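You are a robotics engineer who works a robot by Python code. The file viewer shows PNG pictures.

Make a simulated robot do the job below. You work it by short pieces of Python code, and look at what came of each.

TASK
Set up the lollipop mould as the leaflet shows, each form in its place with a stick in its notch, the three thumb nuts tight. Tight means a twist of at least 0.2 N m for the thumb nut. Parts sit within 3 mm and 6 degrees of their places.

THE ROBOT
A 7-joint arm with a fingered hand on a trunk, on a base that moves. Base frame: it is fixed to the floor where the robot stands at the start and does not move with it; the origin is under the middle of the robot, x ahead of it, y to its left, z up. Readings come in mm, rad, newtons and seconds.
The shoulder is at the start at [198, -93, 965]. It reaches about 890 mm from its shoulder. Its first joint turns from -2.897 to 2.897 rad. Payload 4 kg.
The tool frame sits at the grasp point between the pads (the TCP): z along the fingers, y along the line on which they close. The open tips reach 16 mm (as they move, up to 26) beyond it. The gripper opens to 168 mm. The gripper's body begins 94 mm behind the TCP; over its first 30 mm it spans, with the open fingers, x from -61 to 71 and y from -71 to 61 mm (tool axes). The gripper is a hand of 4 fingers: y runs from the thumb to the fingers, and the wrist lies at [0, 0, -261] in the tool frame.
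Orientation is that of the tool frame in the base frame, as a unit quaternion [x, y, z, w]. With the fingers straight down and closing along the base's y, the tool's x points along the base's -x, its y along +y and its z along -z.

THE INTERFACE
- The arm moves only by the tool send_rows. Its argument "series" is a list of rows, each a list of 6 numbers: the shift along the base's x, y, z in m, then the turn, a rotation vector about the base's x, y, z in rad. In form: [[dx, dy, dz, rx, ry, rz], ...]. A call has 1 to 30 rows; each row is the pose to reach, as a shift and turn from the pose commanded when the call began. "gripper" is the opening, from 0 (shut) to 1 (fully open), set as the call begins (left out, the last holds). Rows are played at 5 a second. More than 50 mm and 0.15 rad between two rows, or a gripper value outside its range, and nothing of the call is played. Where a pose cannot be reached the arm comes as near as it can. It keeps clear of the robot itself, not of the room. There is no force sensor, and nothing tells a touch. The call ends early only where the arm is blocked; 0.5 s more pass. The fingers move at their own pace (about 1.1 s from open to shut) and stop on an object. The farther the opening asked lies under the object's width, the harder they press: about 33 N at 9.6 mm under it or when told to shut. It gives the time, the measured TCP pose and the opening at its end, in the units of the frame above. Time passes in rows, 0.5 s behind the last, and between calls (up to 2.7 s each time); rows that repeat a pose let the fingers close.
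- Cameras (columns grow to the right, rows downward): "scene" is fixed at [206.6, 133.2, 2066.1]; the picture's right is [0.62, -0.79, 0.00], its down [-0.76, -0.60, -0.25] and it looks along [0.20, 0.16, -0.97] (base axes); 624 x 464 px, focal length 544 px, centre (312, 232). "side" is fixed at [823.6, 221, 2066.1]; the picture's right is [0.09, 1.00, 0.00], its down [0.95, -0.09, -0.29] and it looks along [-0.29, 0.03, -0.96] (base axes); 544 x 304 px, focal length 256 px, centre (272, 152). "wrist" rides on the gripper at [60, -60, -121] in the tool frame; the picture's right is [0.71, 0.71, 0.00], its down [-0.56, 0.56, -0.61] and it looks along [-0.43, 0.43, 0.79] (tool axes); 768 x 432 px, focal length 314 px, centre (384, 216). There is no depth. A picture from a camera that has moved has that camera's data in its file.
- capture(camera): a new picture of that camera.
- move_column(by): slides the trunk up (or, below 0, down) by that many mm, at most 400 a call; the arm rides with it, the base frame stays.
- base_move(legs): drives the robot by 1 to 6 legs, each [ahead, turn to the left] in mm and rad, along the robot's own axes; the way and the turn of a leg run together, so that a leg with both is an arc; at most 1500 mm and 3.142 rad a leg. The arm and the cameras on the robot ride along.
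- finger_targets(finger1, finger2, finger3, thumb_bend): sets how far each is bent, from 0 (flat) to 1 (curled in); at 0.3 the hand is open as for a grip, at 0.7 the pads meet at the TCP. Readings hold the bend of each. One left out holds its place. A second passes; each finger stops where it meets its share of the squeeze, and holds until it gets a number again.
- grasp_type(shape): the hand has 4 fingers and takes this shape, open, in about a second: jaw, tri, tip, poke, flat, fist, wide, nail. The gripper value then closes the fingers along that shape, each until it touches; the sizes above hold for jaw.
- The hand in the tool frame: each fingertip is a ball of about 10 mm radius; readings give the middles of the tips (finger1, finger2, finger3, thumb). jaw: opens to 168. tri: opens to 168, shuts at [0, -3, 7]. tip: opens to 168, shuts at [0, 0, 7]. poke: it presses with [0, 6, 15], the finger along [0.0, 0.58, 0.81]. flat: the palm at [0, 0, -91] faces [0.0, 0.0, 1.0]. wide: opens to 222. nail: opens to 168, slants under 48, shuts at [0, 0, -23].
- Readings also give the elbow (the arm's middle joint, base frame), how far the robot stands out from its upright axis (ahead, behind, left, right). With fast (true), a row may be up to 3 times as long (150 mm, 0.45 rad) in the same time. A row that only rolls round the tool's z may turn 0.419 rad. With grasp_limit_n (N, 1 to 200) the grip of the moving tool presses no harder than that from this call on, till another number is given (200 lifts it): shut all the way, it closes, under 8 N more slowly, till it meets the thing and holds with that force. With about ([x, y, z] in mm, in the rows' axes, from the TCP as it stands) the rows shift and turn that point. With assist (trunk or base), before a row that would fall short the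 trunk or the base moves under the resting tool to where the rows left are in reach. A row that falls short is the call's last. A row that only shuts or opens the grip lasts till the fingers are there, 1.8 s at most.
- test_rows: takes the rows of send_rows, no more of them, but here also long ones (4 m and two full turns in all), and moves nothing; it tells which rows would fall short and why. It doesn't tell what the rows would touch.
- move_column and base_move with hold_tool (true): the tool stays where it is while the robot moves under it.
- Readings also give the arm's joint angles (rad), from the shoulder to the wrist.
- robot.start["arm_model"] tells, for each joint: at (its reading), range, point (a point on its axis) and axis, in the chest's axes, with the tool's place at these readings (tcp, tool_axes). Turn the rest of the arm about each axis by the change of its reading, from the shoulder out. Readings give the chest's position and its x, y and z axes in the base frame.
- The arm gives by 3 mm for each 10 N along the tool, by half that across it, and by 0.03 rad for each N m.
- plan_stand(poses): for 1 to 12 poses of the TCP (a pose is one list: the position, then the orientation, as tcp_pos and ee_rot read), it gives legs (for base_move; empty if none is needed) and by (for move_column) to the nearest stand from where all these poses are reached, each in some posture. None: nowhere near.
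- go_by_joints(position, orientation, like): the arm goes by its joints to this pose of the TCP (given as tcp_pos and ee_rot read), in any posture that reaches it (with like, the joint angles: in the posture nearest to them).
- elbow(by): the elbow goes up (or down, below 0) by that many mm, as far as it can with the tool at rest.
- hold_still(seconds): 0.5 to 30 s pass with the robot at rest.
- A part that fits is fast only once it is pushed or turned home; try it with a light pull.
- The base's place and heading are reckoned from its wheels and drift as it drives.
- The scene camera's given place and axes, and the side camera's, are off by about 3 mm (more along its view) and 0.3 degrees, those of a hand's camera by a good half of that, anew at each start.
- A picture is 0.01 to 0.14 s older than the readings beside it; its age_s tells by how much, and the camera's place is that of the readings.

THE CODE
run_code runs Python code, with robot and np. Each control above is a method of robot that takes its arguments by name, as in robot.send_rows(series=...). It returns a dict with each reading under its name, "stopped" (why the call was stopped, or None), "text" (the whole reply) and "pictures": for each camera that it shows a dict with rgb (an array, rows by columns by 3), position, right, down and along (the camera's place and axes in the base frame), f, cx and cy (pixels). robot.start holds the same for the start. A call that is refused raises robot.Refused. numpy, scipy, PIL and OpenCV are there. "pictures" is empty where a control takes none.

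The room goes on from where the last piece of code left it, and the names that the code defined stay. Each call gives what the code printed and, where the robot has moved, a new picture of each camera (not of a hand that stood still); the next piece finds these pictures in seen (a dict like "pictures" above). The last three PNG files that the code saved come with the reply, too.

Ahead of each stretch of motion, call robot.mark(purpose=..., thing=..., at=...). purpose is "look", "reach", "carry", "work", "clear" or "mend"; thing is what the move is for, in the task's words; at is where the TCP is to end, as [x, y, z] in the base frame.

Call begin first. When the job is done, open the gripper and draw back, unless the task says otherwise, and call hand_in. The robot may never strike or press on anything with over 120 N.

Request:
begin()

```text
The code runs in /workdir/runs/start0.
time: 0.0
tcp_pos: [504.9, -91.3, 1100.4]
ee_rot: [0.0, 1.0, -0.001, -0.001]
finger_gap: 167.7
shape: jaw
bend: [0.3, 0.3, 0.3, 0.3]
fingertips: [[93.0, 0.1, 6.9], [0.5, 93.0, 6.8], [-92.9, 0.0, 6.5], [-0.9, -92.6, 7.4]]
joint angles: [0.592, -0.597, -0.051, 1.564, 0.002, 1.628, -1.567]
elbow: [220.8, -93.8, 1307.7]
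trunk travel left (down, up): [-529.0, 61.0]
robot x, y, heading: [2.1, 1.6, -0.005]
stands out: [609.0, 255.0, 267.0, 267.0]
chest position: [1.2, -0.1, 1044.4]
chest axes: [[1.0, 0.0, 0.0], [0.0, 1.0, 0.0], [0.0, 0.0, 1.0]]
at 0 s; pictures: scene, wrist, side
```

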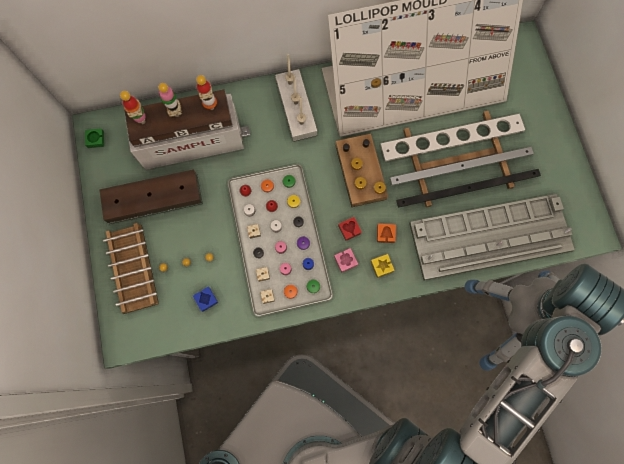

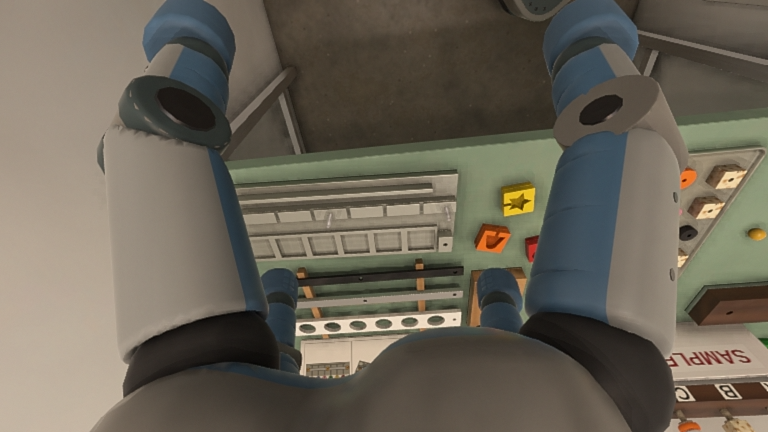

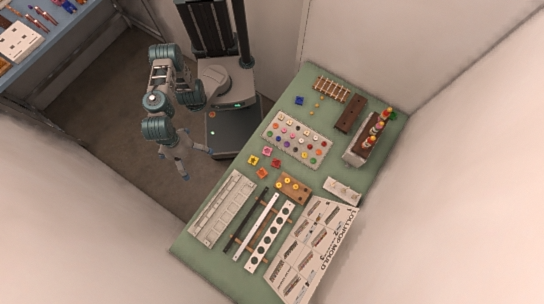

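```python
from PIL import Image
import cv2, json
print(robot.start.keys())
for k,v in robot.start.items():
    if k not in('pictures','text'): print(k,v)
P=robot.start['pictures']
for n,p in P.items(): print(n,{k:v for k,v in p.items() if k!='rgb'})
def crop(img,x0,y0,x1,y1,s,name):
    im=Image.fromarray(img[y0:y1,x0:x1]).resize((int((x1-x0)*s),int((y1-y0)*s)),Image.LANCZOS); im.save(name)
crop(P['scene']['rgb'],320,0,540,140,6,'a.png')
crop(P['scene']['rgb'],320,100,600,300,5,'b.png')
crop(P['scene']['rgb'],70,40,350,330,4,'c.png')
```

```text
dict_keys(['stopped', 'text', 'time', 'tcp_pos', 'ee_rot', 'finger_gap', 'shape', 'bend', 'fingertips', 'joint angles', 'elbow', 'trunk travel left (down, up)', 'robot x, y, heading', 'stands out', 'chest position', 'chest axes', 'pictures', 'arm_model'])
stopped None
time 0.0
tcp_pos [504.9, -91.3, 1100.4]
ee_rot [0.0, 1.0, -0.001, -0.001]
finger_gap 167.7
shape jaw
bend [0.3, 0.3, 0.3, 0.3]
fingertips [[93.0, 0.1, 6.9], [0.5, 93.0, 6.8], [-92.9, 0.0, 6.5], [-0.9, -92.6, 7.4]]
joint angles [0.592, -0.597, -0.051, 1.564, 0.002, 1.628, -1.567]
elbow [220.8, -93.8, 1307.7]
trunk travel left (down, up) [-529.0, 61.0]
robot x, y, heading [2.1, 1.6, -0.005]
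stands out [609.0, 255.0, 267.0, 267.0]
chest position [1.2, -0.1, 1044.4]
chest axes [[1.0, 0.0, 0.0], [0.0, 1.0, 0.0], [0.0, 0.0, 1.0]]
arm_model {'at': [0.59219, -0.59673, -0.04992, 1.56364, 0.00157, 1.62787, -1.56765], 'range': [[-2.86234, 2.86234], [-2.35619, 2.35619], [-1.46608, 2.05949], [0.03491, 2.56563], [-1.46608, 1.46608], [-2.00713, 2.00713], [-3.00197, 3.00197]], 'point': [[60.0, 0.0, -159.7], [197.7, -92.7, -79.7], [197.7, -92.7, 0.1], [220.5, -92.6, 263.8], [429.6, -91.6, 311.8], [504.4, -91.4, 316.0], [504.4, -91.4, 246.0]], 'axis': [[0.0, 0.0, -1.0], [0.0, 0.0, -1.0], [-0.0046, 1.0, 0.0], [-0.0046, 1.0, 0.0], [0.0571, 0.0003, -0.9984], [-0.0031, 1.0, 0.0001], [0.0, 0.0001, -1.0]], 'slides': [False, False, False, False, False, False, False], 'tcp': [504.4, -91.3, 55.3], 'tool_axes': [[-1.0, 0.0, 0.0], [0.0, 1.0, 0.0001], [0.0, 0.0001, -1.0]]}
scene {'position': array([ 206.6,  133.2, 2066.1]), 'right': array([ 0.6173, -0.7867,  0.    ]), 'down': array([-0.7614, -0.5975, -0.2516]), 'along': array([ 0.1979,  0.1553, -0.9678]), 'f': 543.8, 'cx': 312.0, 'cy': 232.0, 'age_s': 0.089}
wrist {'position': array([ 445. , -153. , 1220.8]), 'right': array([-0.7072,  0.707 ,  0.0008]), 'down': array([0.5583, 0.5578, 0.6142]), 'along': array([ 0.4337,  0.4348, -0.7892]), 'f': 314.1, 'cx': 384.0, 'cy': 216.0, 'age_s': 0.092}
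side {'position': array([ 823.6,  221. , 2066.1]), 'right': array([0.0927, 0.9957, 0.    ]), 'down': array([ 0.9528, -0.0888, -0.2903]), 'along': array([-0.2891,  0.0269, -0.9569]), 'f': 255.6, 'cx': 272.0, 'cy': 152.0, 'age_s': 0.104}
at 0 s; pictures: a.png, b.png, c.png
```

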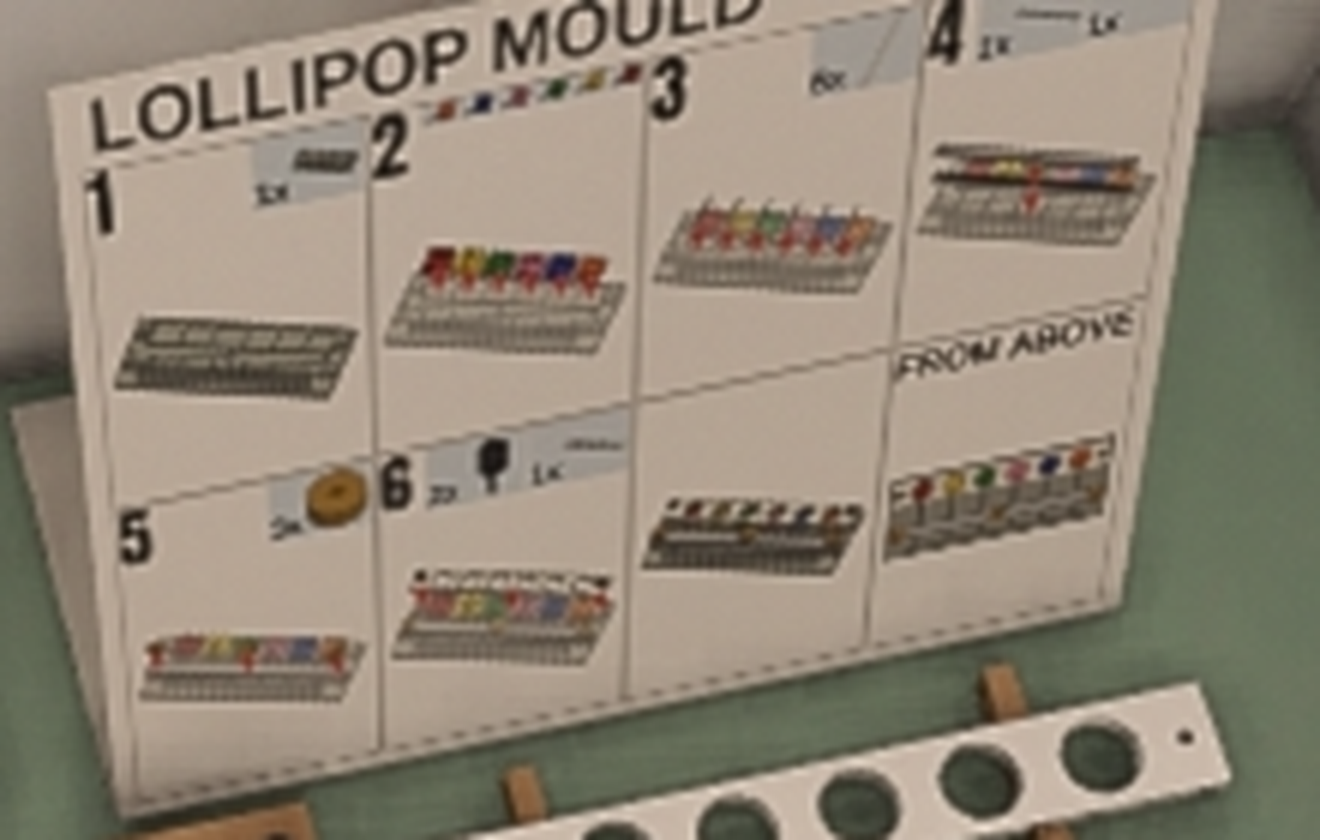

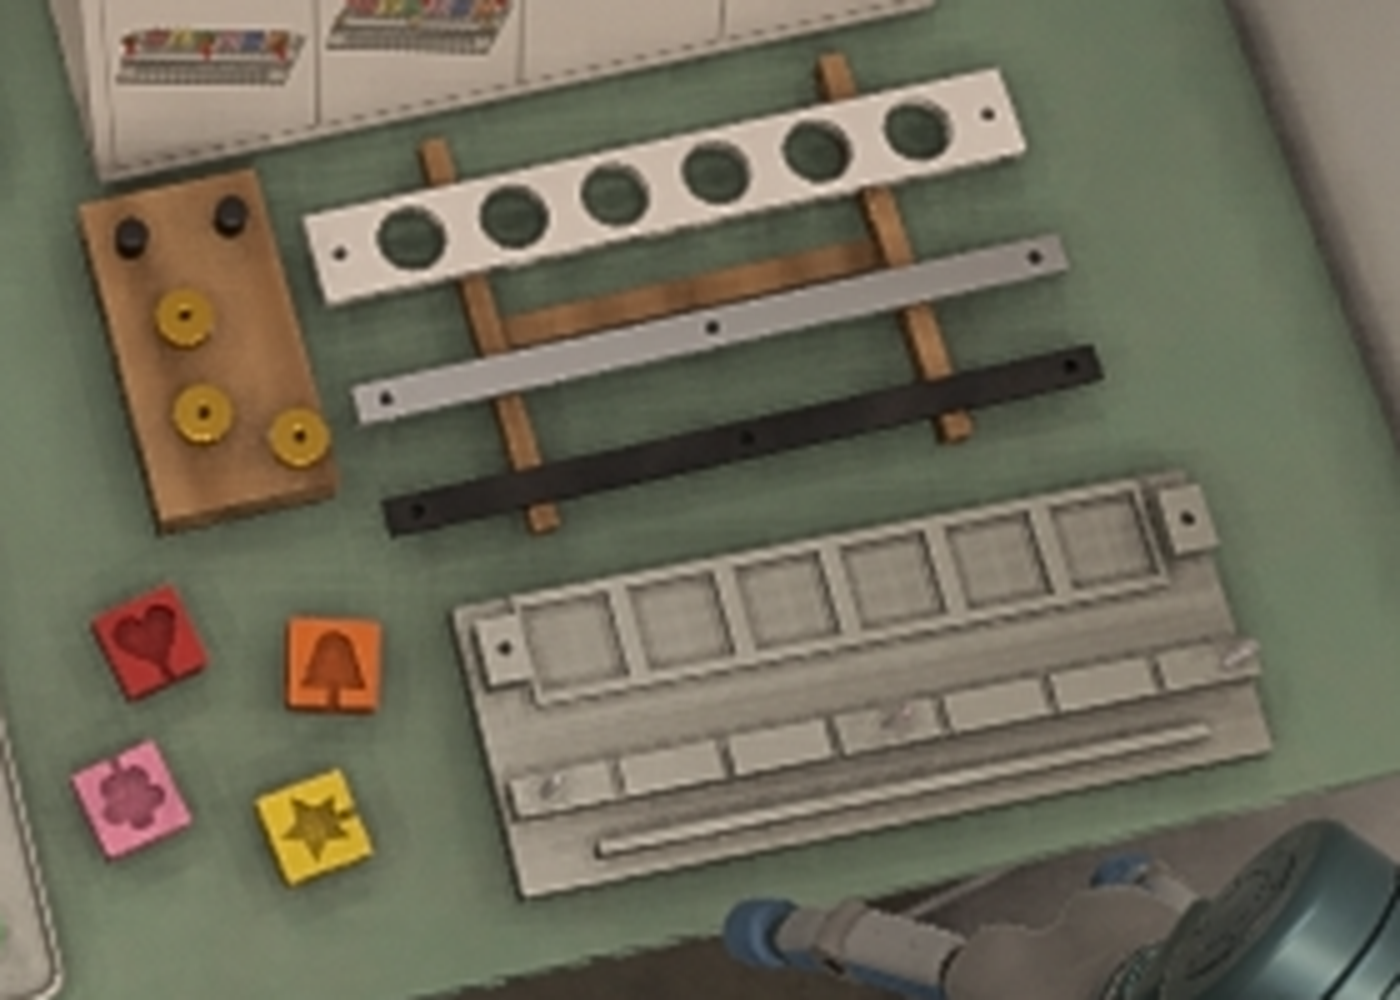

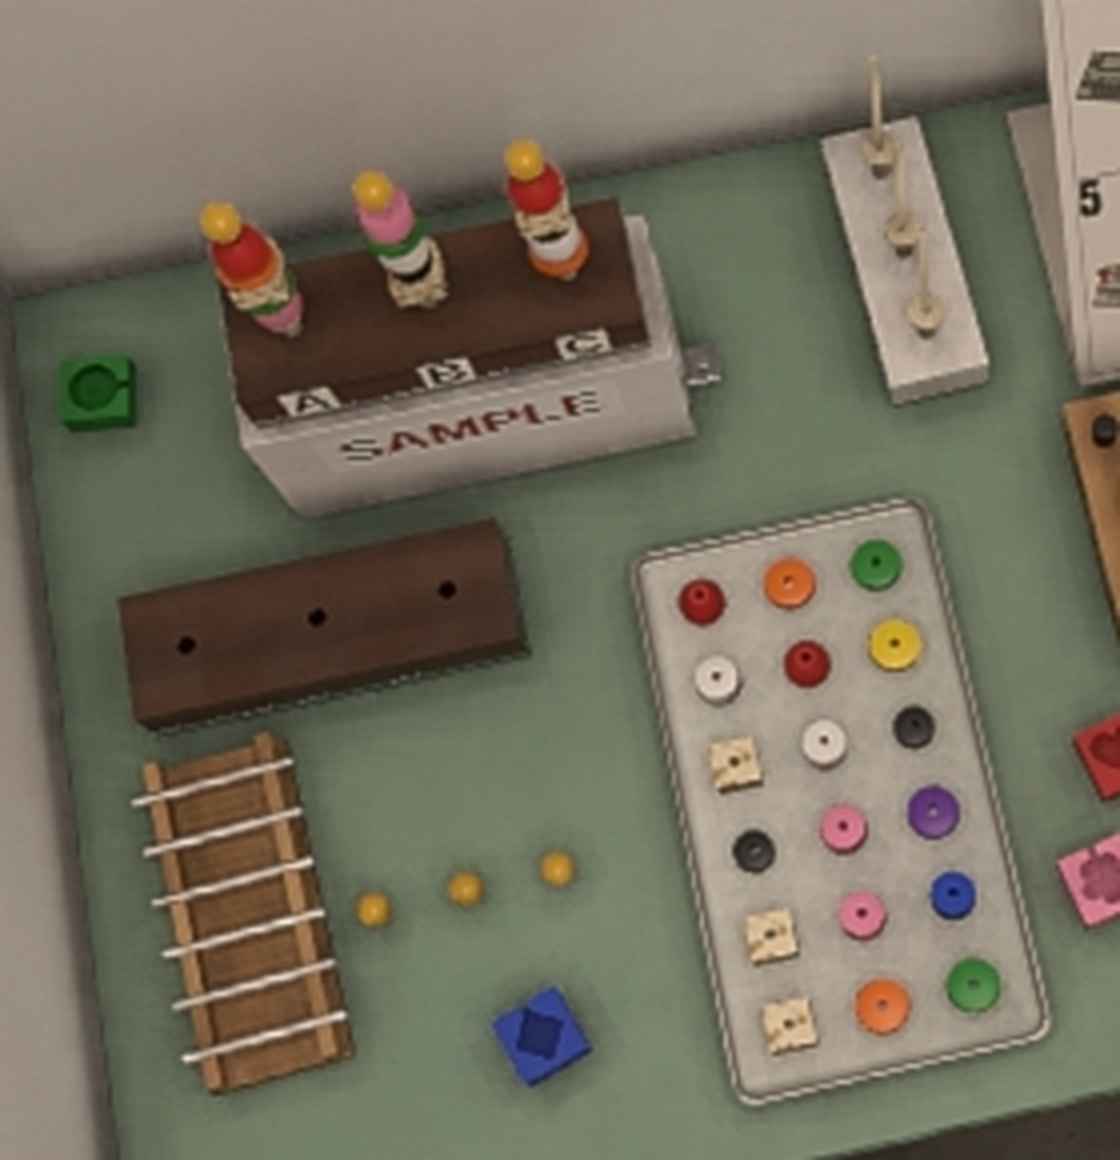

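```python
r=robot.capture(camera='scene'); print(r['text'])
a=r['pictures']['scene']['rgb'].astype(float)
r2=robot.capture(camera='scene'); b=r2['pictures']['scene']['rgb'].astype(float)
print(np.abs(a-b).mean(), np.abs(a-P['scene']['rgb']).mean())
crop(P['side']['rgb'],150,40,430,304,5,'a.png')
crop(P['wrist']['rgb'],220,140,560,400,4,'b.png')
```

```text
taken
0.8009044356027115 0.8015595067049809
at 0 s; pictures: a.png, b.png
```

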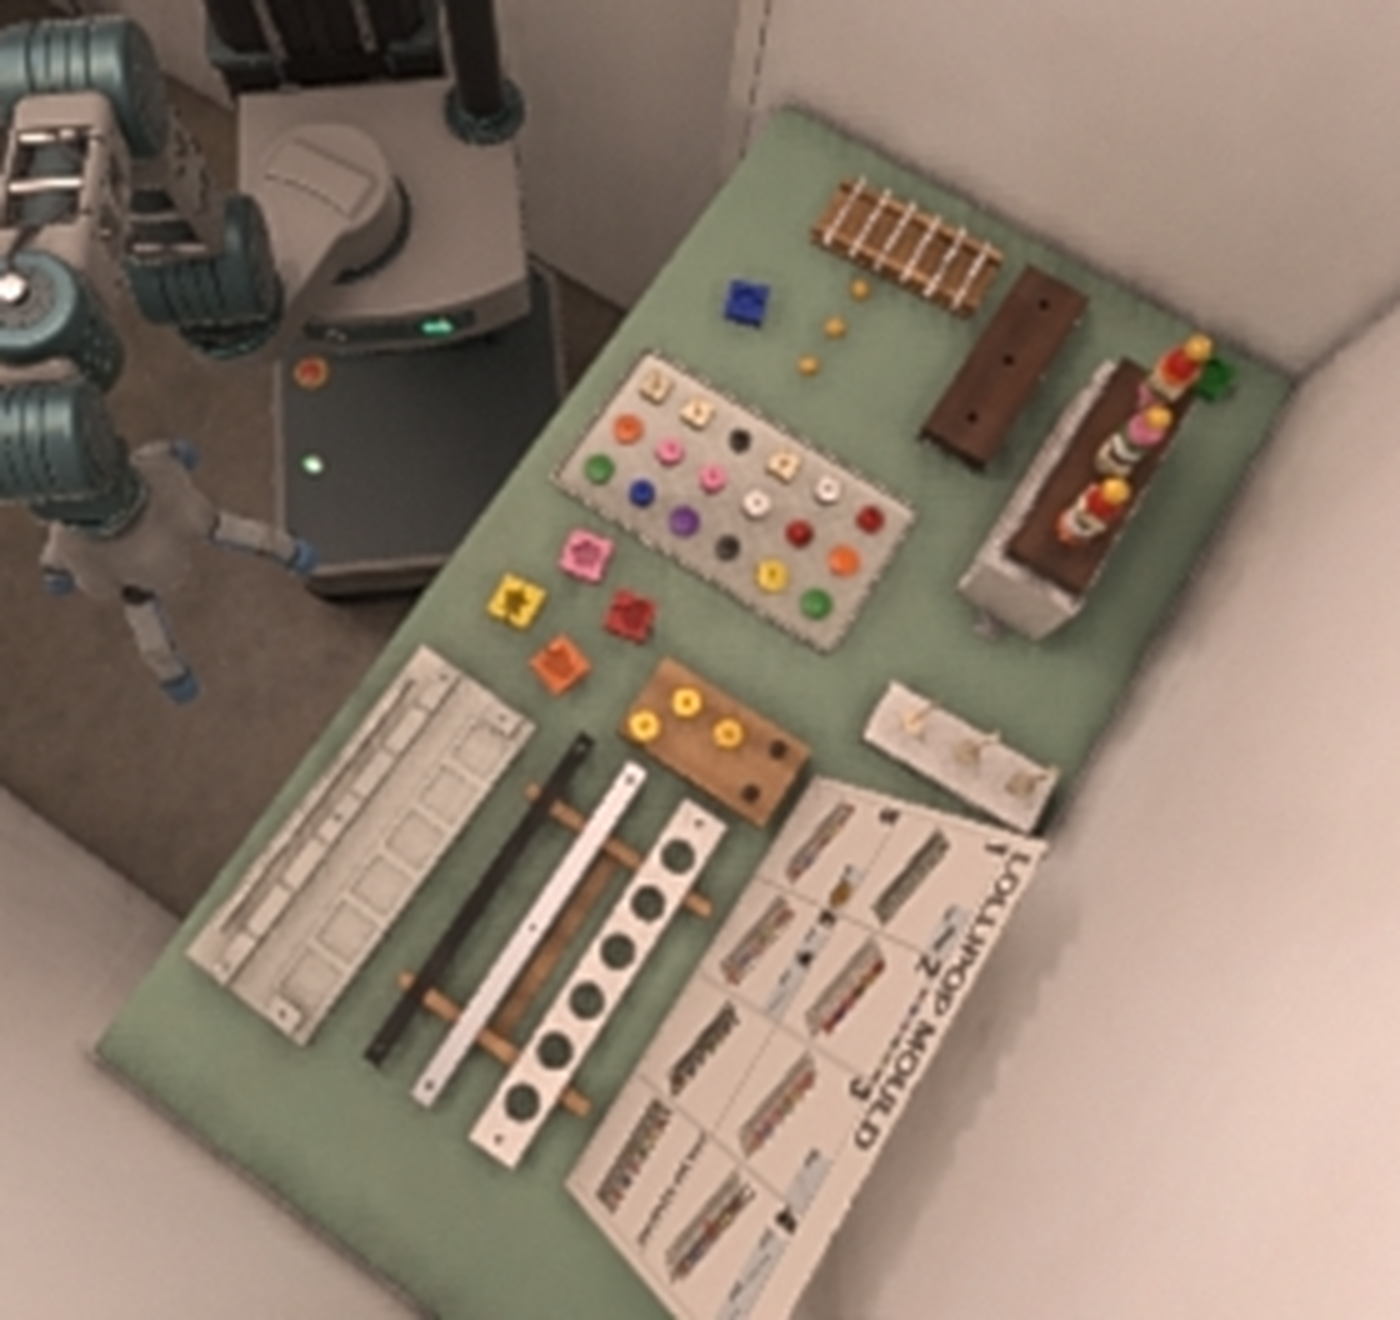

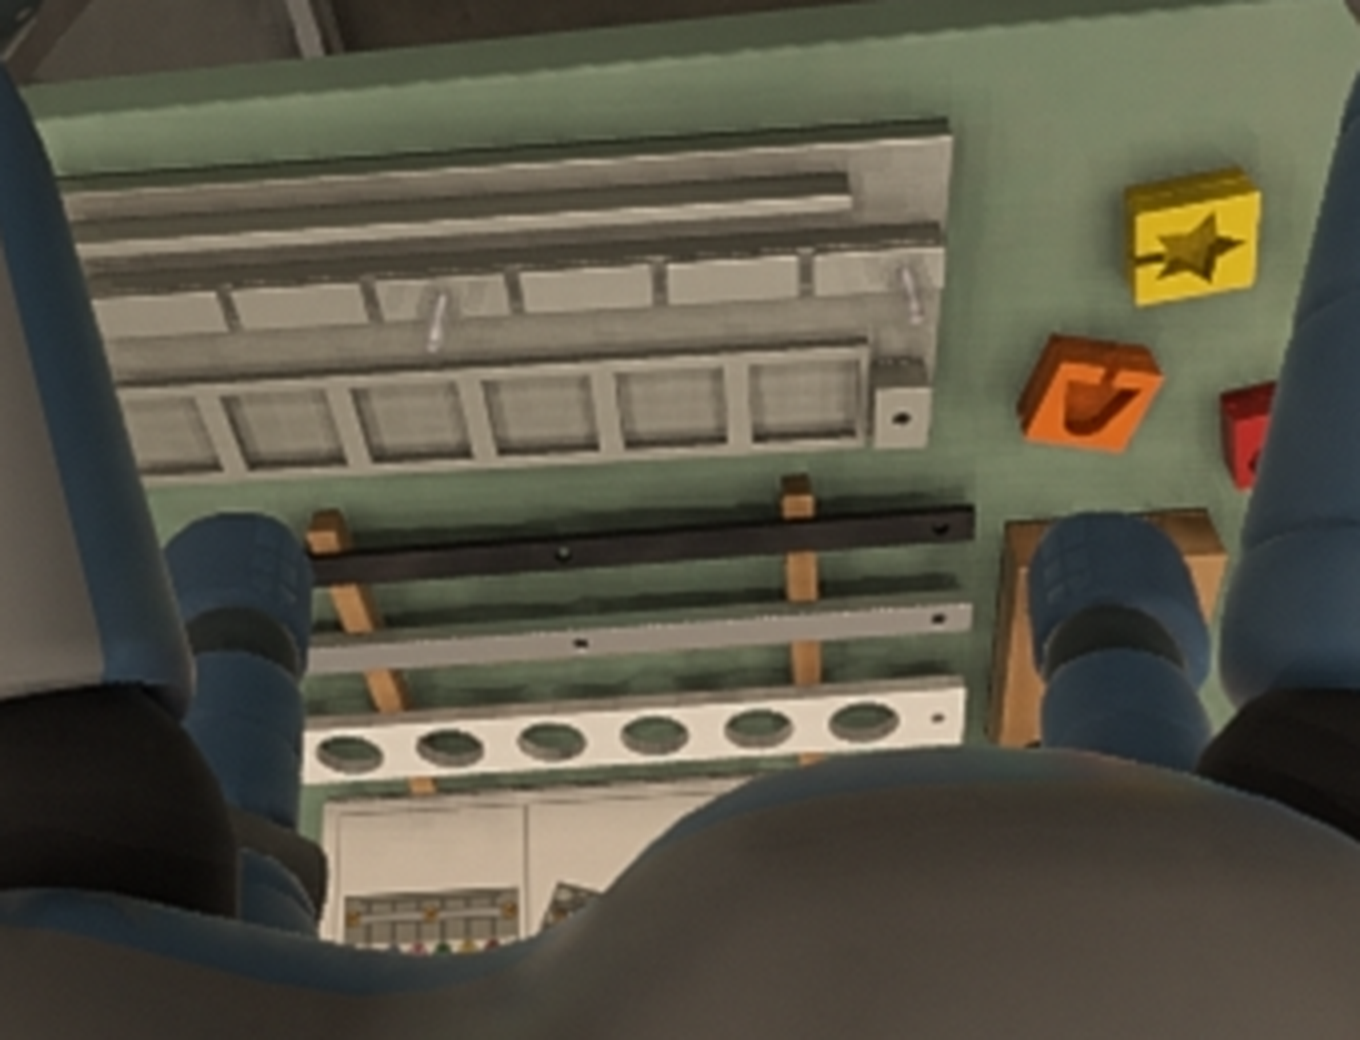

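```python
from scipy.spatial.transform import Rotation as Rot
np.set_printoptions(precision=2,suppress=True,linewidth=160)
def ray(c,u,v):
    d=np.array(c['along'])+np.array(c['right'])*(u-c['cx'])/c['f']+np.array(c['down'])*(v-c['cy'])/c['f']
    return np.array(c['position'],float),d/np.linalg.norm(d)
def proj(c,p):
    d=np.asarray(p,float)-c['position']
    z=d@c['along']
    return np.stack([c['cx']+c['f']*(d@c['right'])/z,c['cy']+c['f']*(d@c['down'])/z],-1)
def onz(c,u,v,z):
    o,d=ray(c,u,v); return o+d*(z-o[2])/d[2]
def tri(obs):
    A=np.zeros((3,3));b=np.zeros(3)
    for c,u,v in obs:
        o,d=ray(c,u,v);M=np.eye(3)-np.outer(d,d);A+=M;b+=M@o
    p=np.linalg.solve(A,b)
    return p,[np.round(proj(c,p)-[u,v],1).tolist() for c,u,v in obs]
def avgcap(cam,n=8):
    ims=[robot.capture(camera=cam)['pictures'][cam] for i in range(n)]
    c=dict(ims[-1]); c['rgb']=np.clip(np.mean([i['rgb'].astype(float) for i in ims],0),0,255).round().astype(np.uint8); return c
S0=avgcap('scene');D0=avgcap('side');W0=avgcap('wrist')
# pixel coordinates are continuous (pixel edge = 0)
sc=lambda x,y:(S0,320+x/5,100+y/5)
sd=lambda x,y:(D0,150+x/5,40+y/5)
wr=lambda x,y:(W0,220+x/4,140+y/4)
F={'postL':[sc(505,648),sd(503,718),wr(902,418)],
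'postR':[sc(1188,518),sd(283,1014)],
'blackL':[sc(418,512),sd(580,748),wr(940,528)],
'blackM':[sc(748,438),wr(563,553)],
'barL':[sc(386,398),sd(630,779),wr(938,619)],
'barM':[sc(712,327),sd(532,927),wr(581,643)],
'barR':[sc(1035,257),sd(430,1085)],
'plateL':[sc(340,253),sd(699,823),wr(937,718)],
'plateR':[sc(988,114),sd(498,1140)],
'baseFL':[sc(524,896),sd(423,648),wr(951,135)],
'star':[sc(315,827),sd(517,600),wr(1196,247)],
'nut1':[sc(184,315),sd(728,733)],'nut2':[sc(203,412),sd(686,702)],'nut3':[sc(299,436),sd(644,724)],
'pin1':[sc(130,235),sd(778,748)],'pin2':[sc(231,212),sd(752,793)],
'studLtop':[sc(562,779),wr(917,322)],'studMtop':[sc(910,709),wr(433,350)],'studLbot':[sc(544,793),wr(906,268)],'studMbot':[sc(884,723),wr(444,293)],
}
for k,o in F.items(): print(k,*tri(o))
```

```text
postL [607.43 137.5  877.01] [[-1.2, -1.4], [-0.6, -0.3], [-0.9, -0.6]]
postR [852.98 -75.08 869.75] [[-1.4, -0.5], [-0.8, 0.2]]
blackL [640.07 206.89 866.01] [[-1.0, -1.6], [-0.6, -0.4], [-1.0, -0.7]]
blackM [758.04 103.83 872.68] [[-0.7, 0.3], [-0.9, 0.4]]
barL [674.39 250.63 869.65] [[-1.0, -1.3], [-0.6, -0.3], [-0.6, -0.5]]
barM [797.64 150.66 869.75] [[-0.9, -1.3], [-0.5, -0.3], [-0.8, -0.6]]
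barR [923.99  49.77 861.63] [[-1.4, -0.6], [-0.8, 0.2]]
plateL [720.2  310.25 869.34] [[-0.9, -1.3], [-0.6, -0.3], [-0.6, -0.5]]
plateR [973.67 106.81 860.79] [[-1.1, -0.5], [-0.6, 0.2]]
baseFL [526.54  64.29 855.35] [[-1.0, -1.8], [-0.4, -0.6], [-1.9, -1.1]]
star [490.97 157.23 863.63] [[-1.4, -1.6], [-0.8, -0.2], [-0.8, -0.6]]
nut1 [643.66 345.9  881.24] [[-0.8, -0.5], [-0.5, 0.1]]
nut2 [610.97 310.28 880.85] [[-0.8, -0.5], [-0.4, 0.1]]
nut3 [628.25 268.62 882.46] [[-0.9, -0.5], [-0.5, 0.1]]
pin1 [661.39 390.78 877.91] [[-0.8, -0.5], [-0.5, 0.1]]
pin2 [700.3  361.04 877.34] [[-1.0, -0.6], [-0.6, 0.1]]
studLtop [561.62  80.13 912.34] [[-0.0, 0.0], [-0.0, 0.0]]
studMtop [679.81 -20.73 912.16] [[-0.6, 0.3], [-1.0, 0.4]]
studLbot [560.84  81.4  882.82] [[0.1, -0.0], [0.1, -0.1]]
studMbot [681.21 -19.84 879.53] [[-0.3, 0.2], [-0.5, 0.2]]
at 0 s; pictures: none, as the robot has not moved
```

```python
TH=np.radians(-39.7)
U=np.array([np.cos(TH),np.sin(TH),0]);V=np.array([-np.sin(TH),np.cos(TH),0]);Z=np.array([0,0,1.])
def T2B(u,v,z): return U*u+V*v+Z*z
def B2T(p): p=np.asarray(p,float); return np.array([p@U,p@V,p[2]])
def ortho(c,u0,u1,v0,v1,z,s,name=None,grid=50,gam=1.0):
    us=np.arange(u0,u1,1/s)+.5/s;vs=np.arange(v1,v0,-1/s)-.5/s
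    uu,vv=np.meshgrid(us,vs)
    Pp=uu[...,None]*U+vv[...,None]*V+Z*z
    px=proj(c,Pp).astype(np.float32)-0.5
    im=cv2.remap(c['rgb'],px[...,0],px[...,1],cv2.INTER_CUBIC)
    if gam!=1: im=(255*(im/255.)**gam).astype(np.uint8)
    if name:
        im2=im.copy()
        if grid:
            ov=im2.copy()
            for g in np.arange(np.ceil(u0/grid)*grid,u1,grid):
                x=int((g-u0)*s);cv2.line(ov,(x,0),(x,im.shape[0]),(0,255,255),1);cv2.putText(im2,'%g'%g,(x+2,12),0,0.45,(255,255,0),1);cv2.putText(ov,'%g'%g,(x+2,12),0,0.45,(255,255,0),1)
            for g in np.arange(np.ceil(v0/grid)*grid,v1,grid):
                y=int((v1-g)*s);cv2.line(ov,(0,y),(im.shape[1],y),(0,255,255),1);cv2.putText(im2,'%g'%g,(2,y-2),0,0.45,(255,255,0),1);cv2.putText(ov,'%g'%g,(2,y-2),0,0.45,(255,255,0),1)
            im2=cv2.addWeighted(im2,0.7,ov,0.3,0)
        Image.fromarray(im2).save(name)
    return im
for k,o in F.items(): print(k,B2T(tri(o)[0]))
ortho(S0,-400,850,280,1000,865,1.2,'a.png')
print(B2T([0,0,0]),B2T([504.9,-91.3,1100]))
```

```text
postL [379.53 493.8  877.01]
postR [704.24 487.09 869.75]
blackL [360.31 568.03 866.01]
blackM [516.91 564.1  872.68]
barL [358.78 623.62 869.65]
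barM [517.47 625.43 869.75]
barR [679.13 628.51 861.63]
plateL [355.94 698.75 869.34]
plateR [680.92 704.13 860.79]
baseFL [364.05 385.8  855.35]
star [277.32 434.59 863.63]
nut1 [274.28 677.29 881.24]
nut2 [271.88 628.99 880.85]
nut3 [311.79 607.98 882.46]
pin1 [259.25 723.15 877.91]
pin2 [308.19 725.11 877.34]
studLtop [380.93 420.4  912.34]
studMtop [536.29 418.29 912.16]
studLbot [379.52 420.87 882.82]
studMbot [536.79 419.87 879.53]
[0. 0. 0.] [ 446.79  252.27 1100.  ]
at 0 s; pictures: a.png
```

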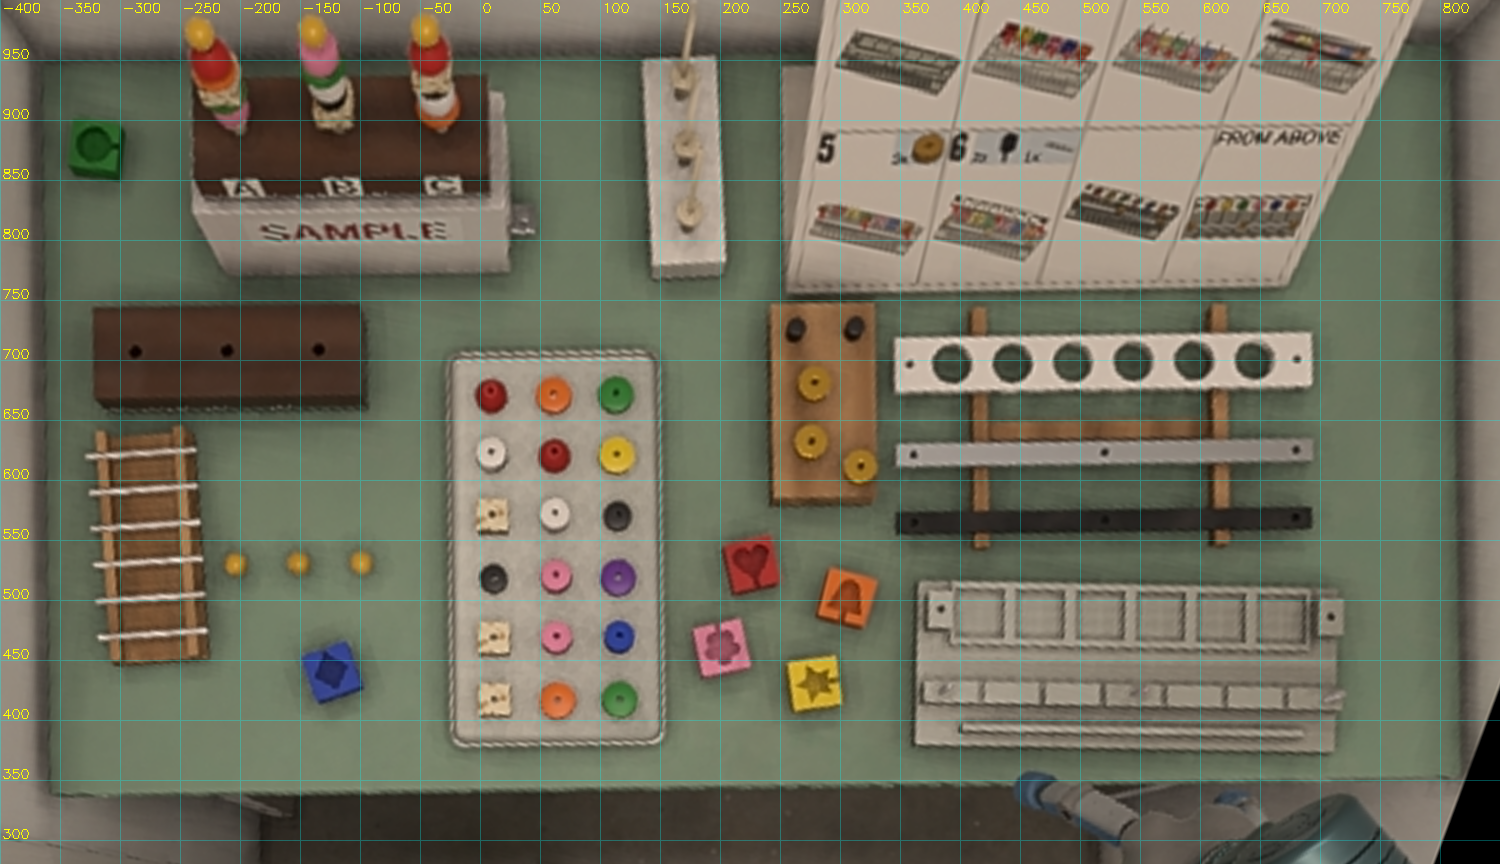

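```python
crop(S0['rgb'],0,0,624,464,2.5,'a.png')
crop(D0['rgb'],0,0,544,304,3,'b.png')
crop(W0['rgb'],0,0,768,432,2,'c.png')
```

```text
at 0 s; pictures: a.png, b.png, c.png
```

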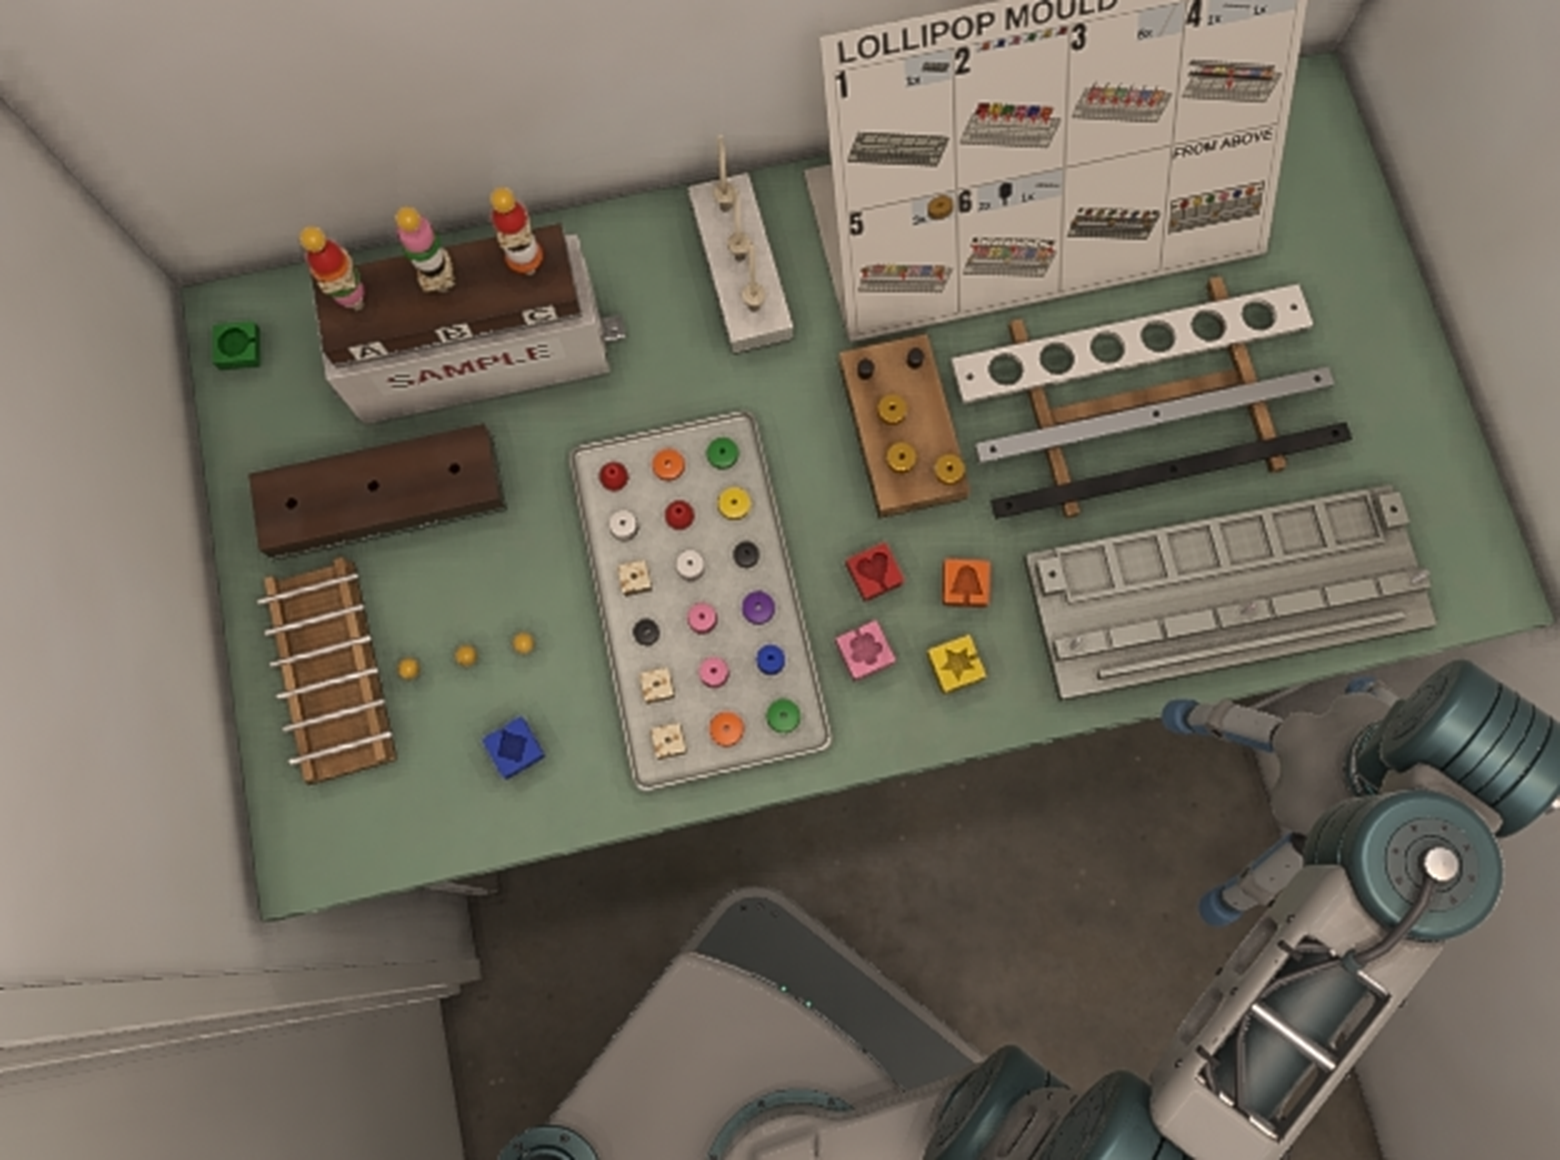

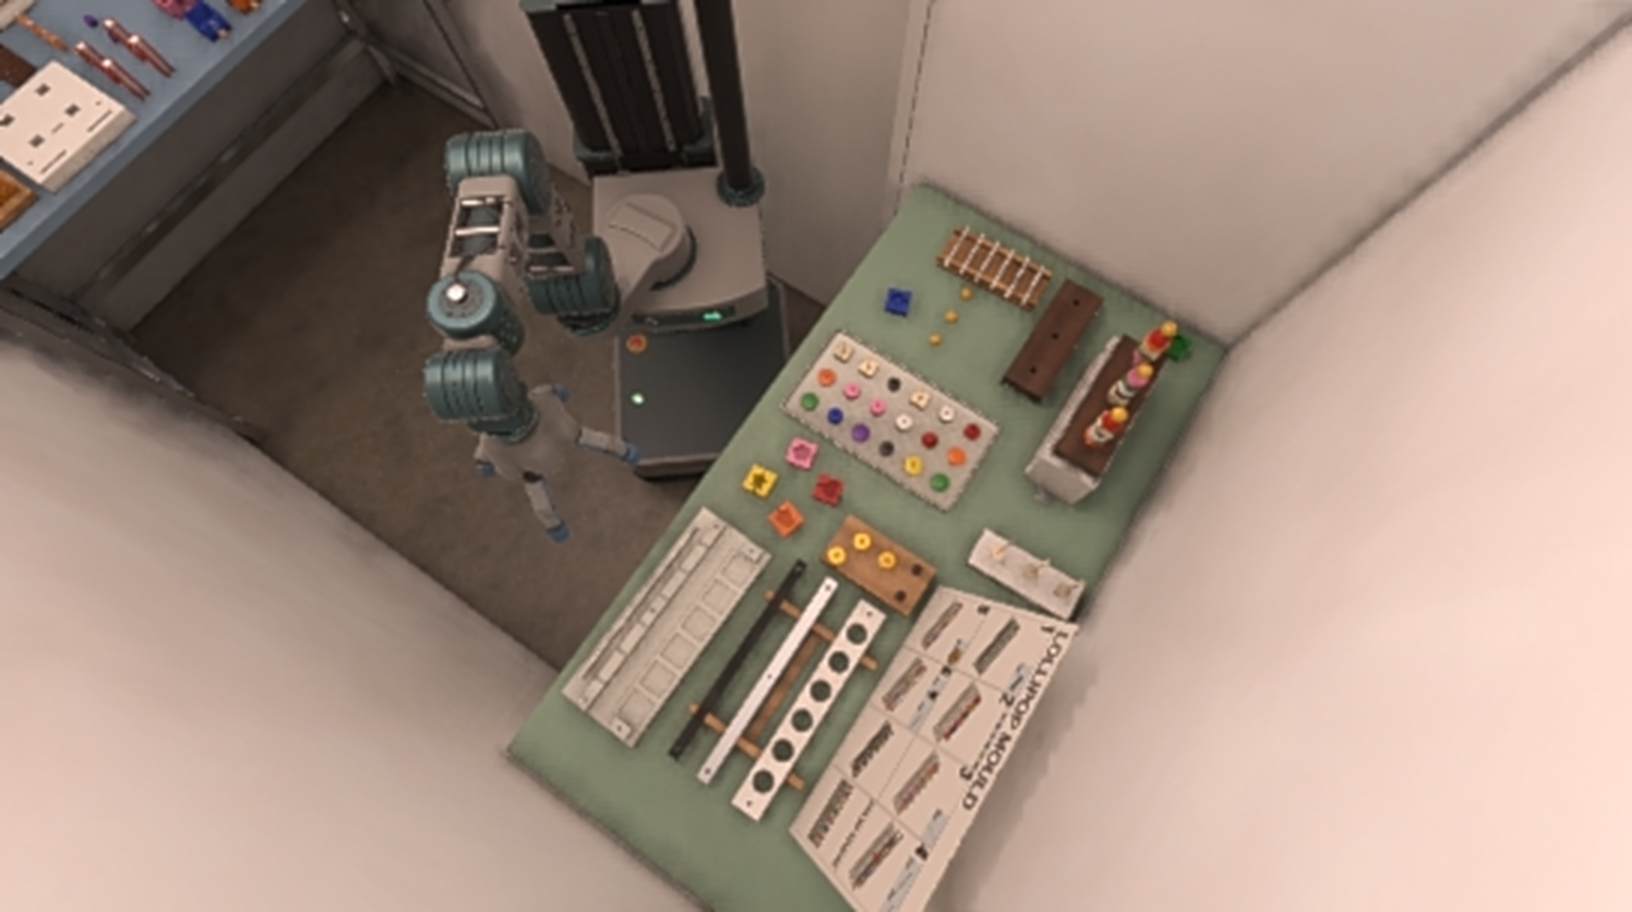

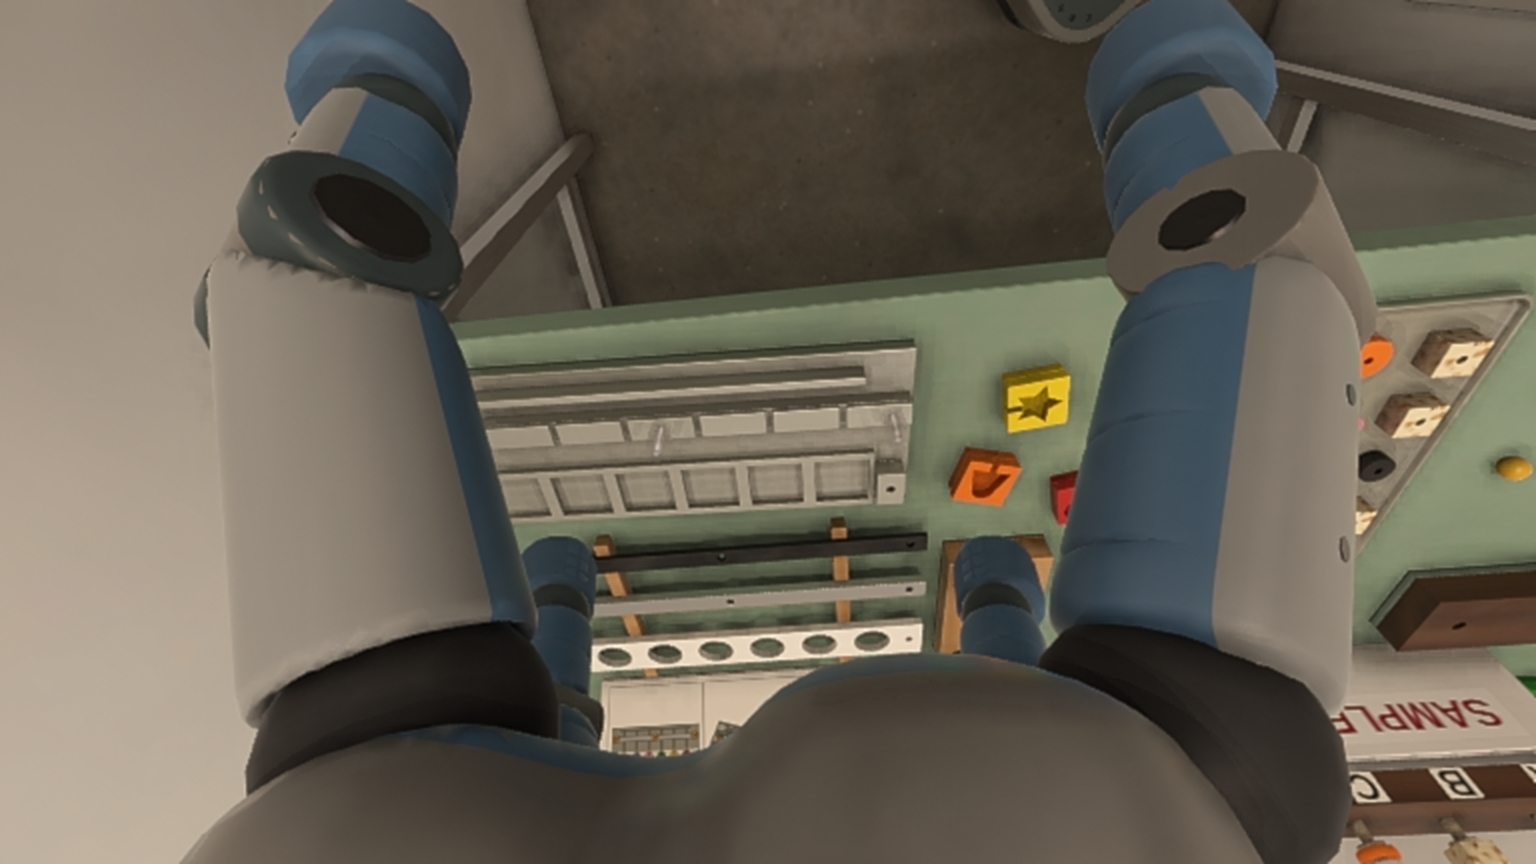

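```python
sc=lambda x,y:(S0,x/2.5,y/2.5)
sd=lambda x,y:(D0,x/3,y/3)
wr=lambda x,y:(W0,x/2,y/2)
for n,o in {'lw1':sc(470,900),'lw2':sc(478,978),'lw3':sc(442,1000),'lw4':sc(465,1155),'lw5':sd(785,285),'lw6':sd(825,303),'lw7':sd(545,155),'rw1':wr(527,0),'rw2':wr(560,128),'rw3':sd(262,440),'rw4':sd(560,668),'rw5':sc(1355,1080),'back':sd(135,330),'back2':sd(390,82)}.items(): print(n,B2T(onz(*o,0)))
G={'tFL':[sc(262,920),sd(919,182)],'tBL':[sc(182,288),sd(1226,348)],'tFR':[sc(1553,624),sd(507,753)],
'lolA':[sc(313,239),sd(1169,329)],'lolB':[sc(407,219),sd(1145,372)],'lolC':[sc(503,199),sd(1119,414)],
'platFL':[sc(683,955),sd(766,290)],'leafTL':[sc(821,37),sd(1079,626)],'leafBL':[sc(852,337),sd(939,587)],'leafBR':[sc(1267,253),sd(790,829)],
'boxFRtop':[sc(600,315),sd(1028,468)],'green':[sc(236,342),sd(1177,346)],'blue':[sc(513,746),sd(898,299)],'pole':[sc(550,1160),sd(740,188)]}
for k,o in G.items():
    p,e=tri(o);print(k,p,B2T(p),e)
```

```text
lw1 [-364.44  377.93    0.  ]
lw2 [-370.19  265.8     0.  ]
lw3 [-426.14  246.46    0.  ]
lw4 [-425.75   31.81    0.  ]
lw5 [-417.42  -39.9     0.  ]
lw6 [-435.62   93.77    0.  ]
lw7 [-365.54 -940.52    0.  ]
rw1 [830.54 202.61   0.  ]
rw2 [833.53 392.08   0.  ]
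rw3 [ 822.55 -980.31    0.  ]
rw4 [825.73 118.17   0.  ]
rw5 [ 836.53 -138.27    0.  ]
back [  792.73 -1543.84     0.  ]
back2 [ -295.9  -1549.11     0.  ]
tFL [-64.86 497.73 837.65] [-367.84  341.52  837.65] [[-0.1, -0.0], [-0.0, 0.0]]
tBL [326.57 979.06 844.94] [-374.13  961.89  844.94] [[-1.3, -1.0], [-0.7, 0.3]]
tFR [ 873.73 -259.29  821.65] [837.87 358.62 821.65] [[-2.0, -0.7], [-1.0, 0.2]]
lolA [ 395.17  749.4  1101.22] [-174.65  829.01 1101.22] [[-1.0, -0.7], [-0.5, 0.2]]
lolB [ 454.3   704.03 1098.81] [-100.17  831.87 1098.81] [[-0.8, -0.6], [-0.4, 0.1]]
lolC [ 512.72  653.39 1104.17] [ -22.88  830.23 1104.17] [[-0.9, -0.7], [-0.5, 0.2]]
platFL [140.06 191.69 846.25] [-14.69 236.95 846.25] [[-1.5, -0.9], [-0.7, 0.1]]
leafTL [ 780.86  544.52 1109.79] [ 252.97  917.74 1109.79] [[-1.2, -0.9], [-0.8, 0.2]]
leafBL [689.36 425.77 850.81] [258.43 767.93 850.81] [[-0.8, -0.5], [-0.5, 0.1]]
leafBR [1014.14  160.88  848.2 ] [677.52 771.58 848.2 ] [[-1.7, -0.8], [-1.1, 0.3]]
boxFRtop [530.76 582.48 942.76] [ 36.29 787.19 942.76] [[3.7, 2.4], [2.1, -0.7]]
green [317.16 892.71 850.83] [-326.21  889.44  850.83] [[-1.1, -0.8], [-0.6, 0.2]]
blue [186.54 422.14 859.34] [-126.12  443.95  859.34] [[-1.0, -0.6], [-0.5, 0.1]]
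pole [-46.59 167.37 887.62] [-142.76   99.02  887.62] [[1.1, 0.7], [0.5, -0.1]]
at 0 s; pictures: none, as the robot has not moved
```

```python
AM=robot.start['arm_model']
def fk(q,chest_pos,chest_axes):
    pts=np.array(AM['point'],float);ax=np.array(AM['axis'],float);dq=np.array(q)-AM['at']
    R=np.eye(3);t=np.zeros(3);out=[];axs=[]
    for i in range(7):
        out.append(R@pts[i]+t);axs.append(R@ax[i])
        Ri=Rot.from_rotvec(ax[i]/np.linalg.norm(ax[i])*dq[i]).as_matrix()
        t=t+R@(pts[i]-Ri@pts[i]);R=R@Ri
    C=np.array(chest_axes).T
    tcp=R@np.array(AM['tcp'])+t;Rt=R@np.array(AM['tool_axes']).T
    return np.array(out)@C.T+chest_pos,np.array(axs)@C.T,C@tcp+chest_pos,C@Rt
def draw(c,pts,x0,y0,x1,y1,s,name,lab=None,r=3,gam=1):
    im=np.array(Image.fromarray(c['rgb'][y0:y1,x0:x1]).resize((int((x1-x0)*s),int((y1-y0)*s)),Image.LANCZOS))
    if gam!=1: im=(255*(im/255.)**gam).astype(np.uint8)
    for i,p in enumerate(pts):
        u,v=proj(c,p);xy=(int(round((u-x0)*s)),int(round((v-y0)*s)))
        cv2.circle(im,xy,r,(255,0,255),1)
        if lab: cv2.putText(im,str(lab[i]),(xy[0]+5,xy[1]),0,0.45,(255,255,0),1)
    Image.fromarray(im).save(name)
J,A,t,R=fk(robot.start['joint angles'],np.array(robot.start['chest position']),robot.start['chest axes'])
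print(J,t)
pts=list(J)+[[198+45,-93,z] for z in (840,870,900,930,960)]+[[x,0,850] for x in (150,170,190)]+[[x,0,200] for x in (250,300,350)]
lab=['J%d'%(i+1) for i in range(7)]+[840,870,900,930,960,150,170,190,250,300,350]
draw(D0,pts,130,20,290,190,8,'a.png',lab,gam=0.7)
draw(S0,pts,180,250,624,464,3.5,'b.png',lab,gam=0.7)
ortho(S0,-390,-190,740,980,865,5,'c.png',grid=20,gam=0.7)
```

```text
[[  61.2    -0.1   884.7 ]
 [ 198.92  -92.77  964.7 ]
 [ 198.92  -92.77 1044.5 ]
 [ 221.43  -92.66 1308.22]
 [ 430.5   -91.57 1356.38]
 [ 505.29  -91.37 1360.63]
 [ 505.34  -91.36 1290.63]] [ 505.45  -91.26 1099.93]
at 0 s; pictures: a.png, b.png, c.png
```

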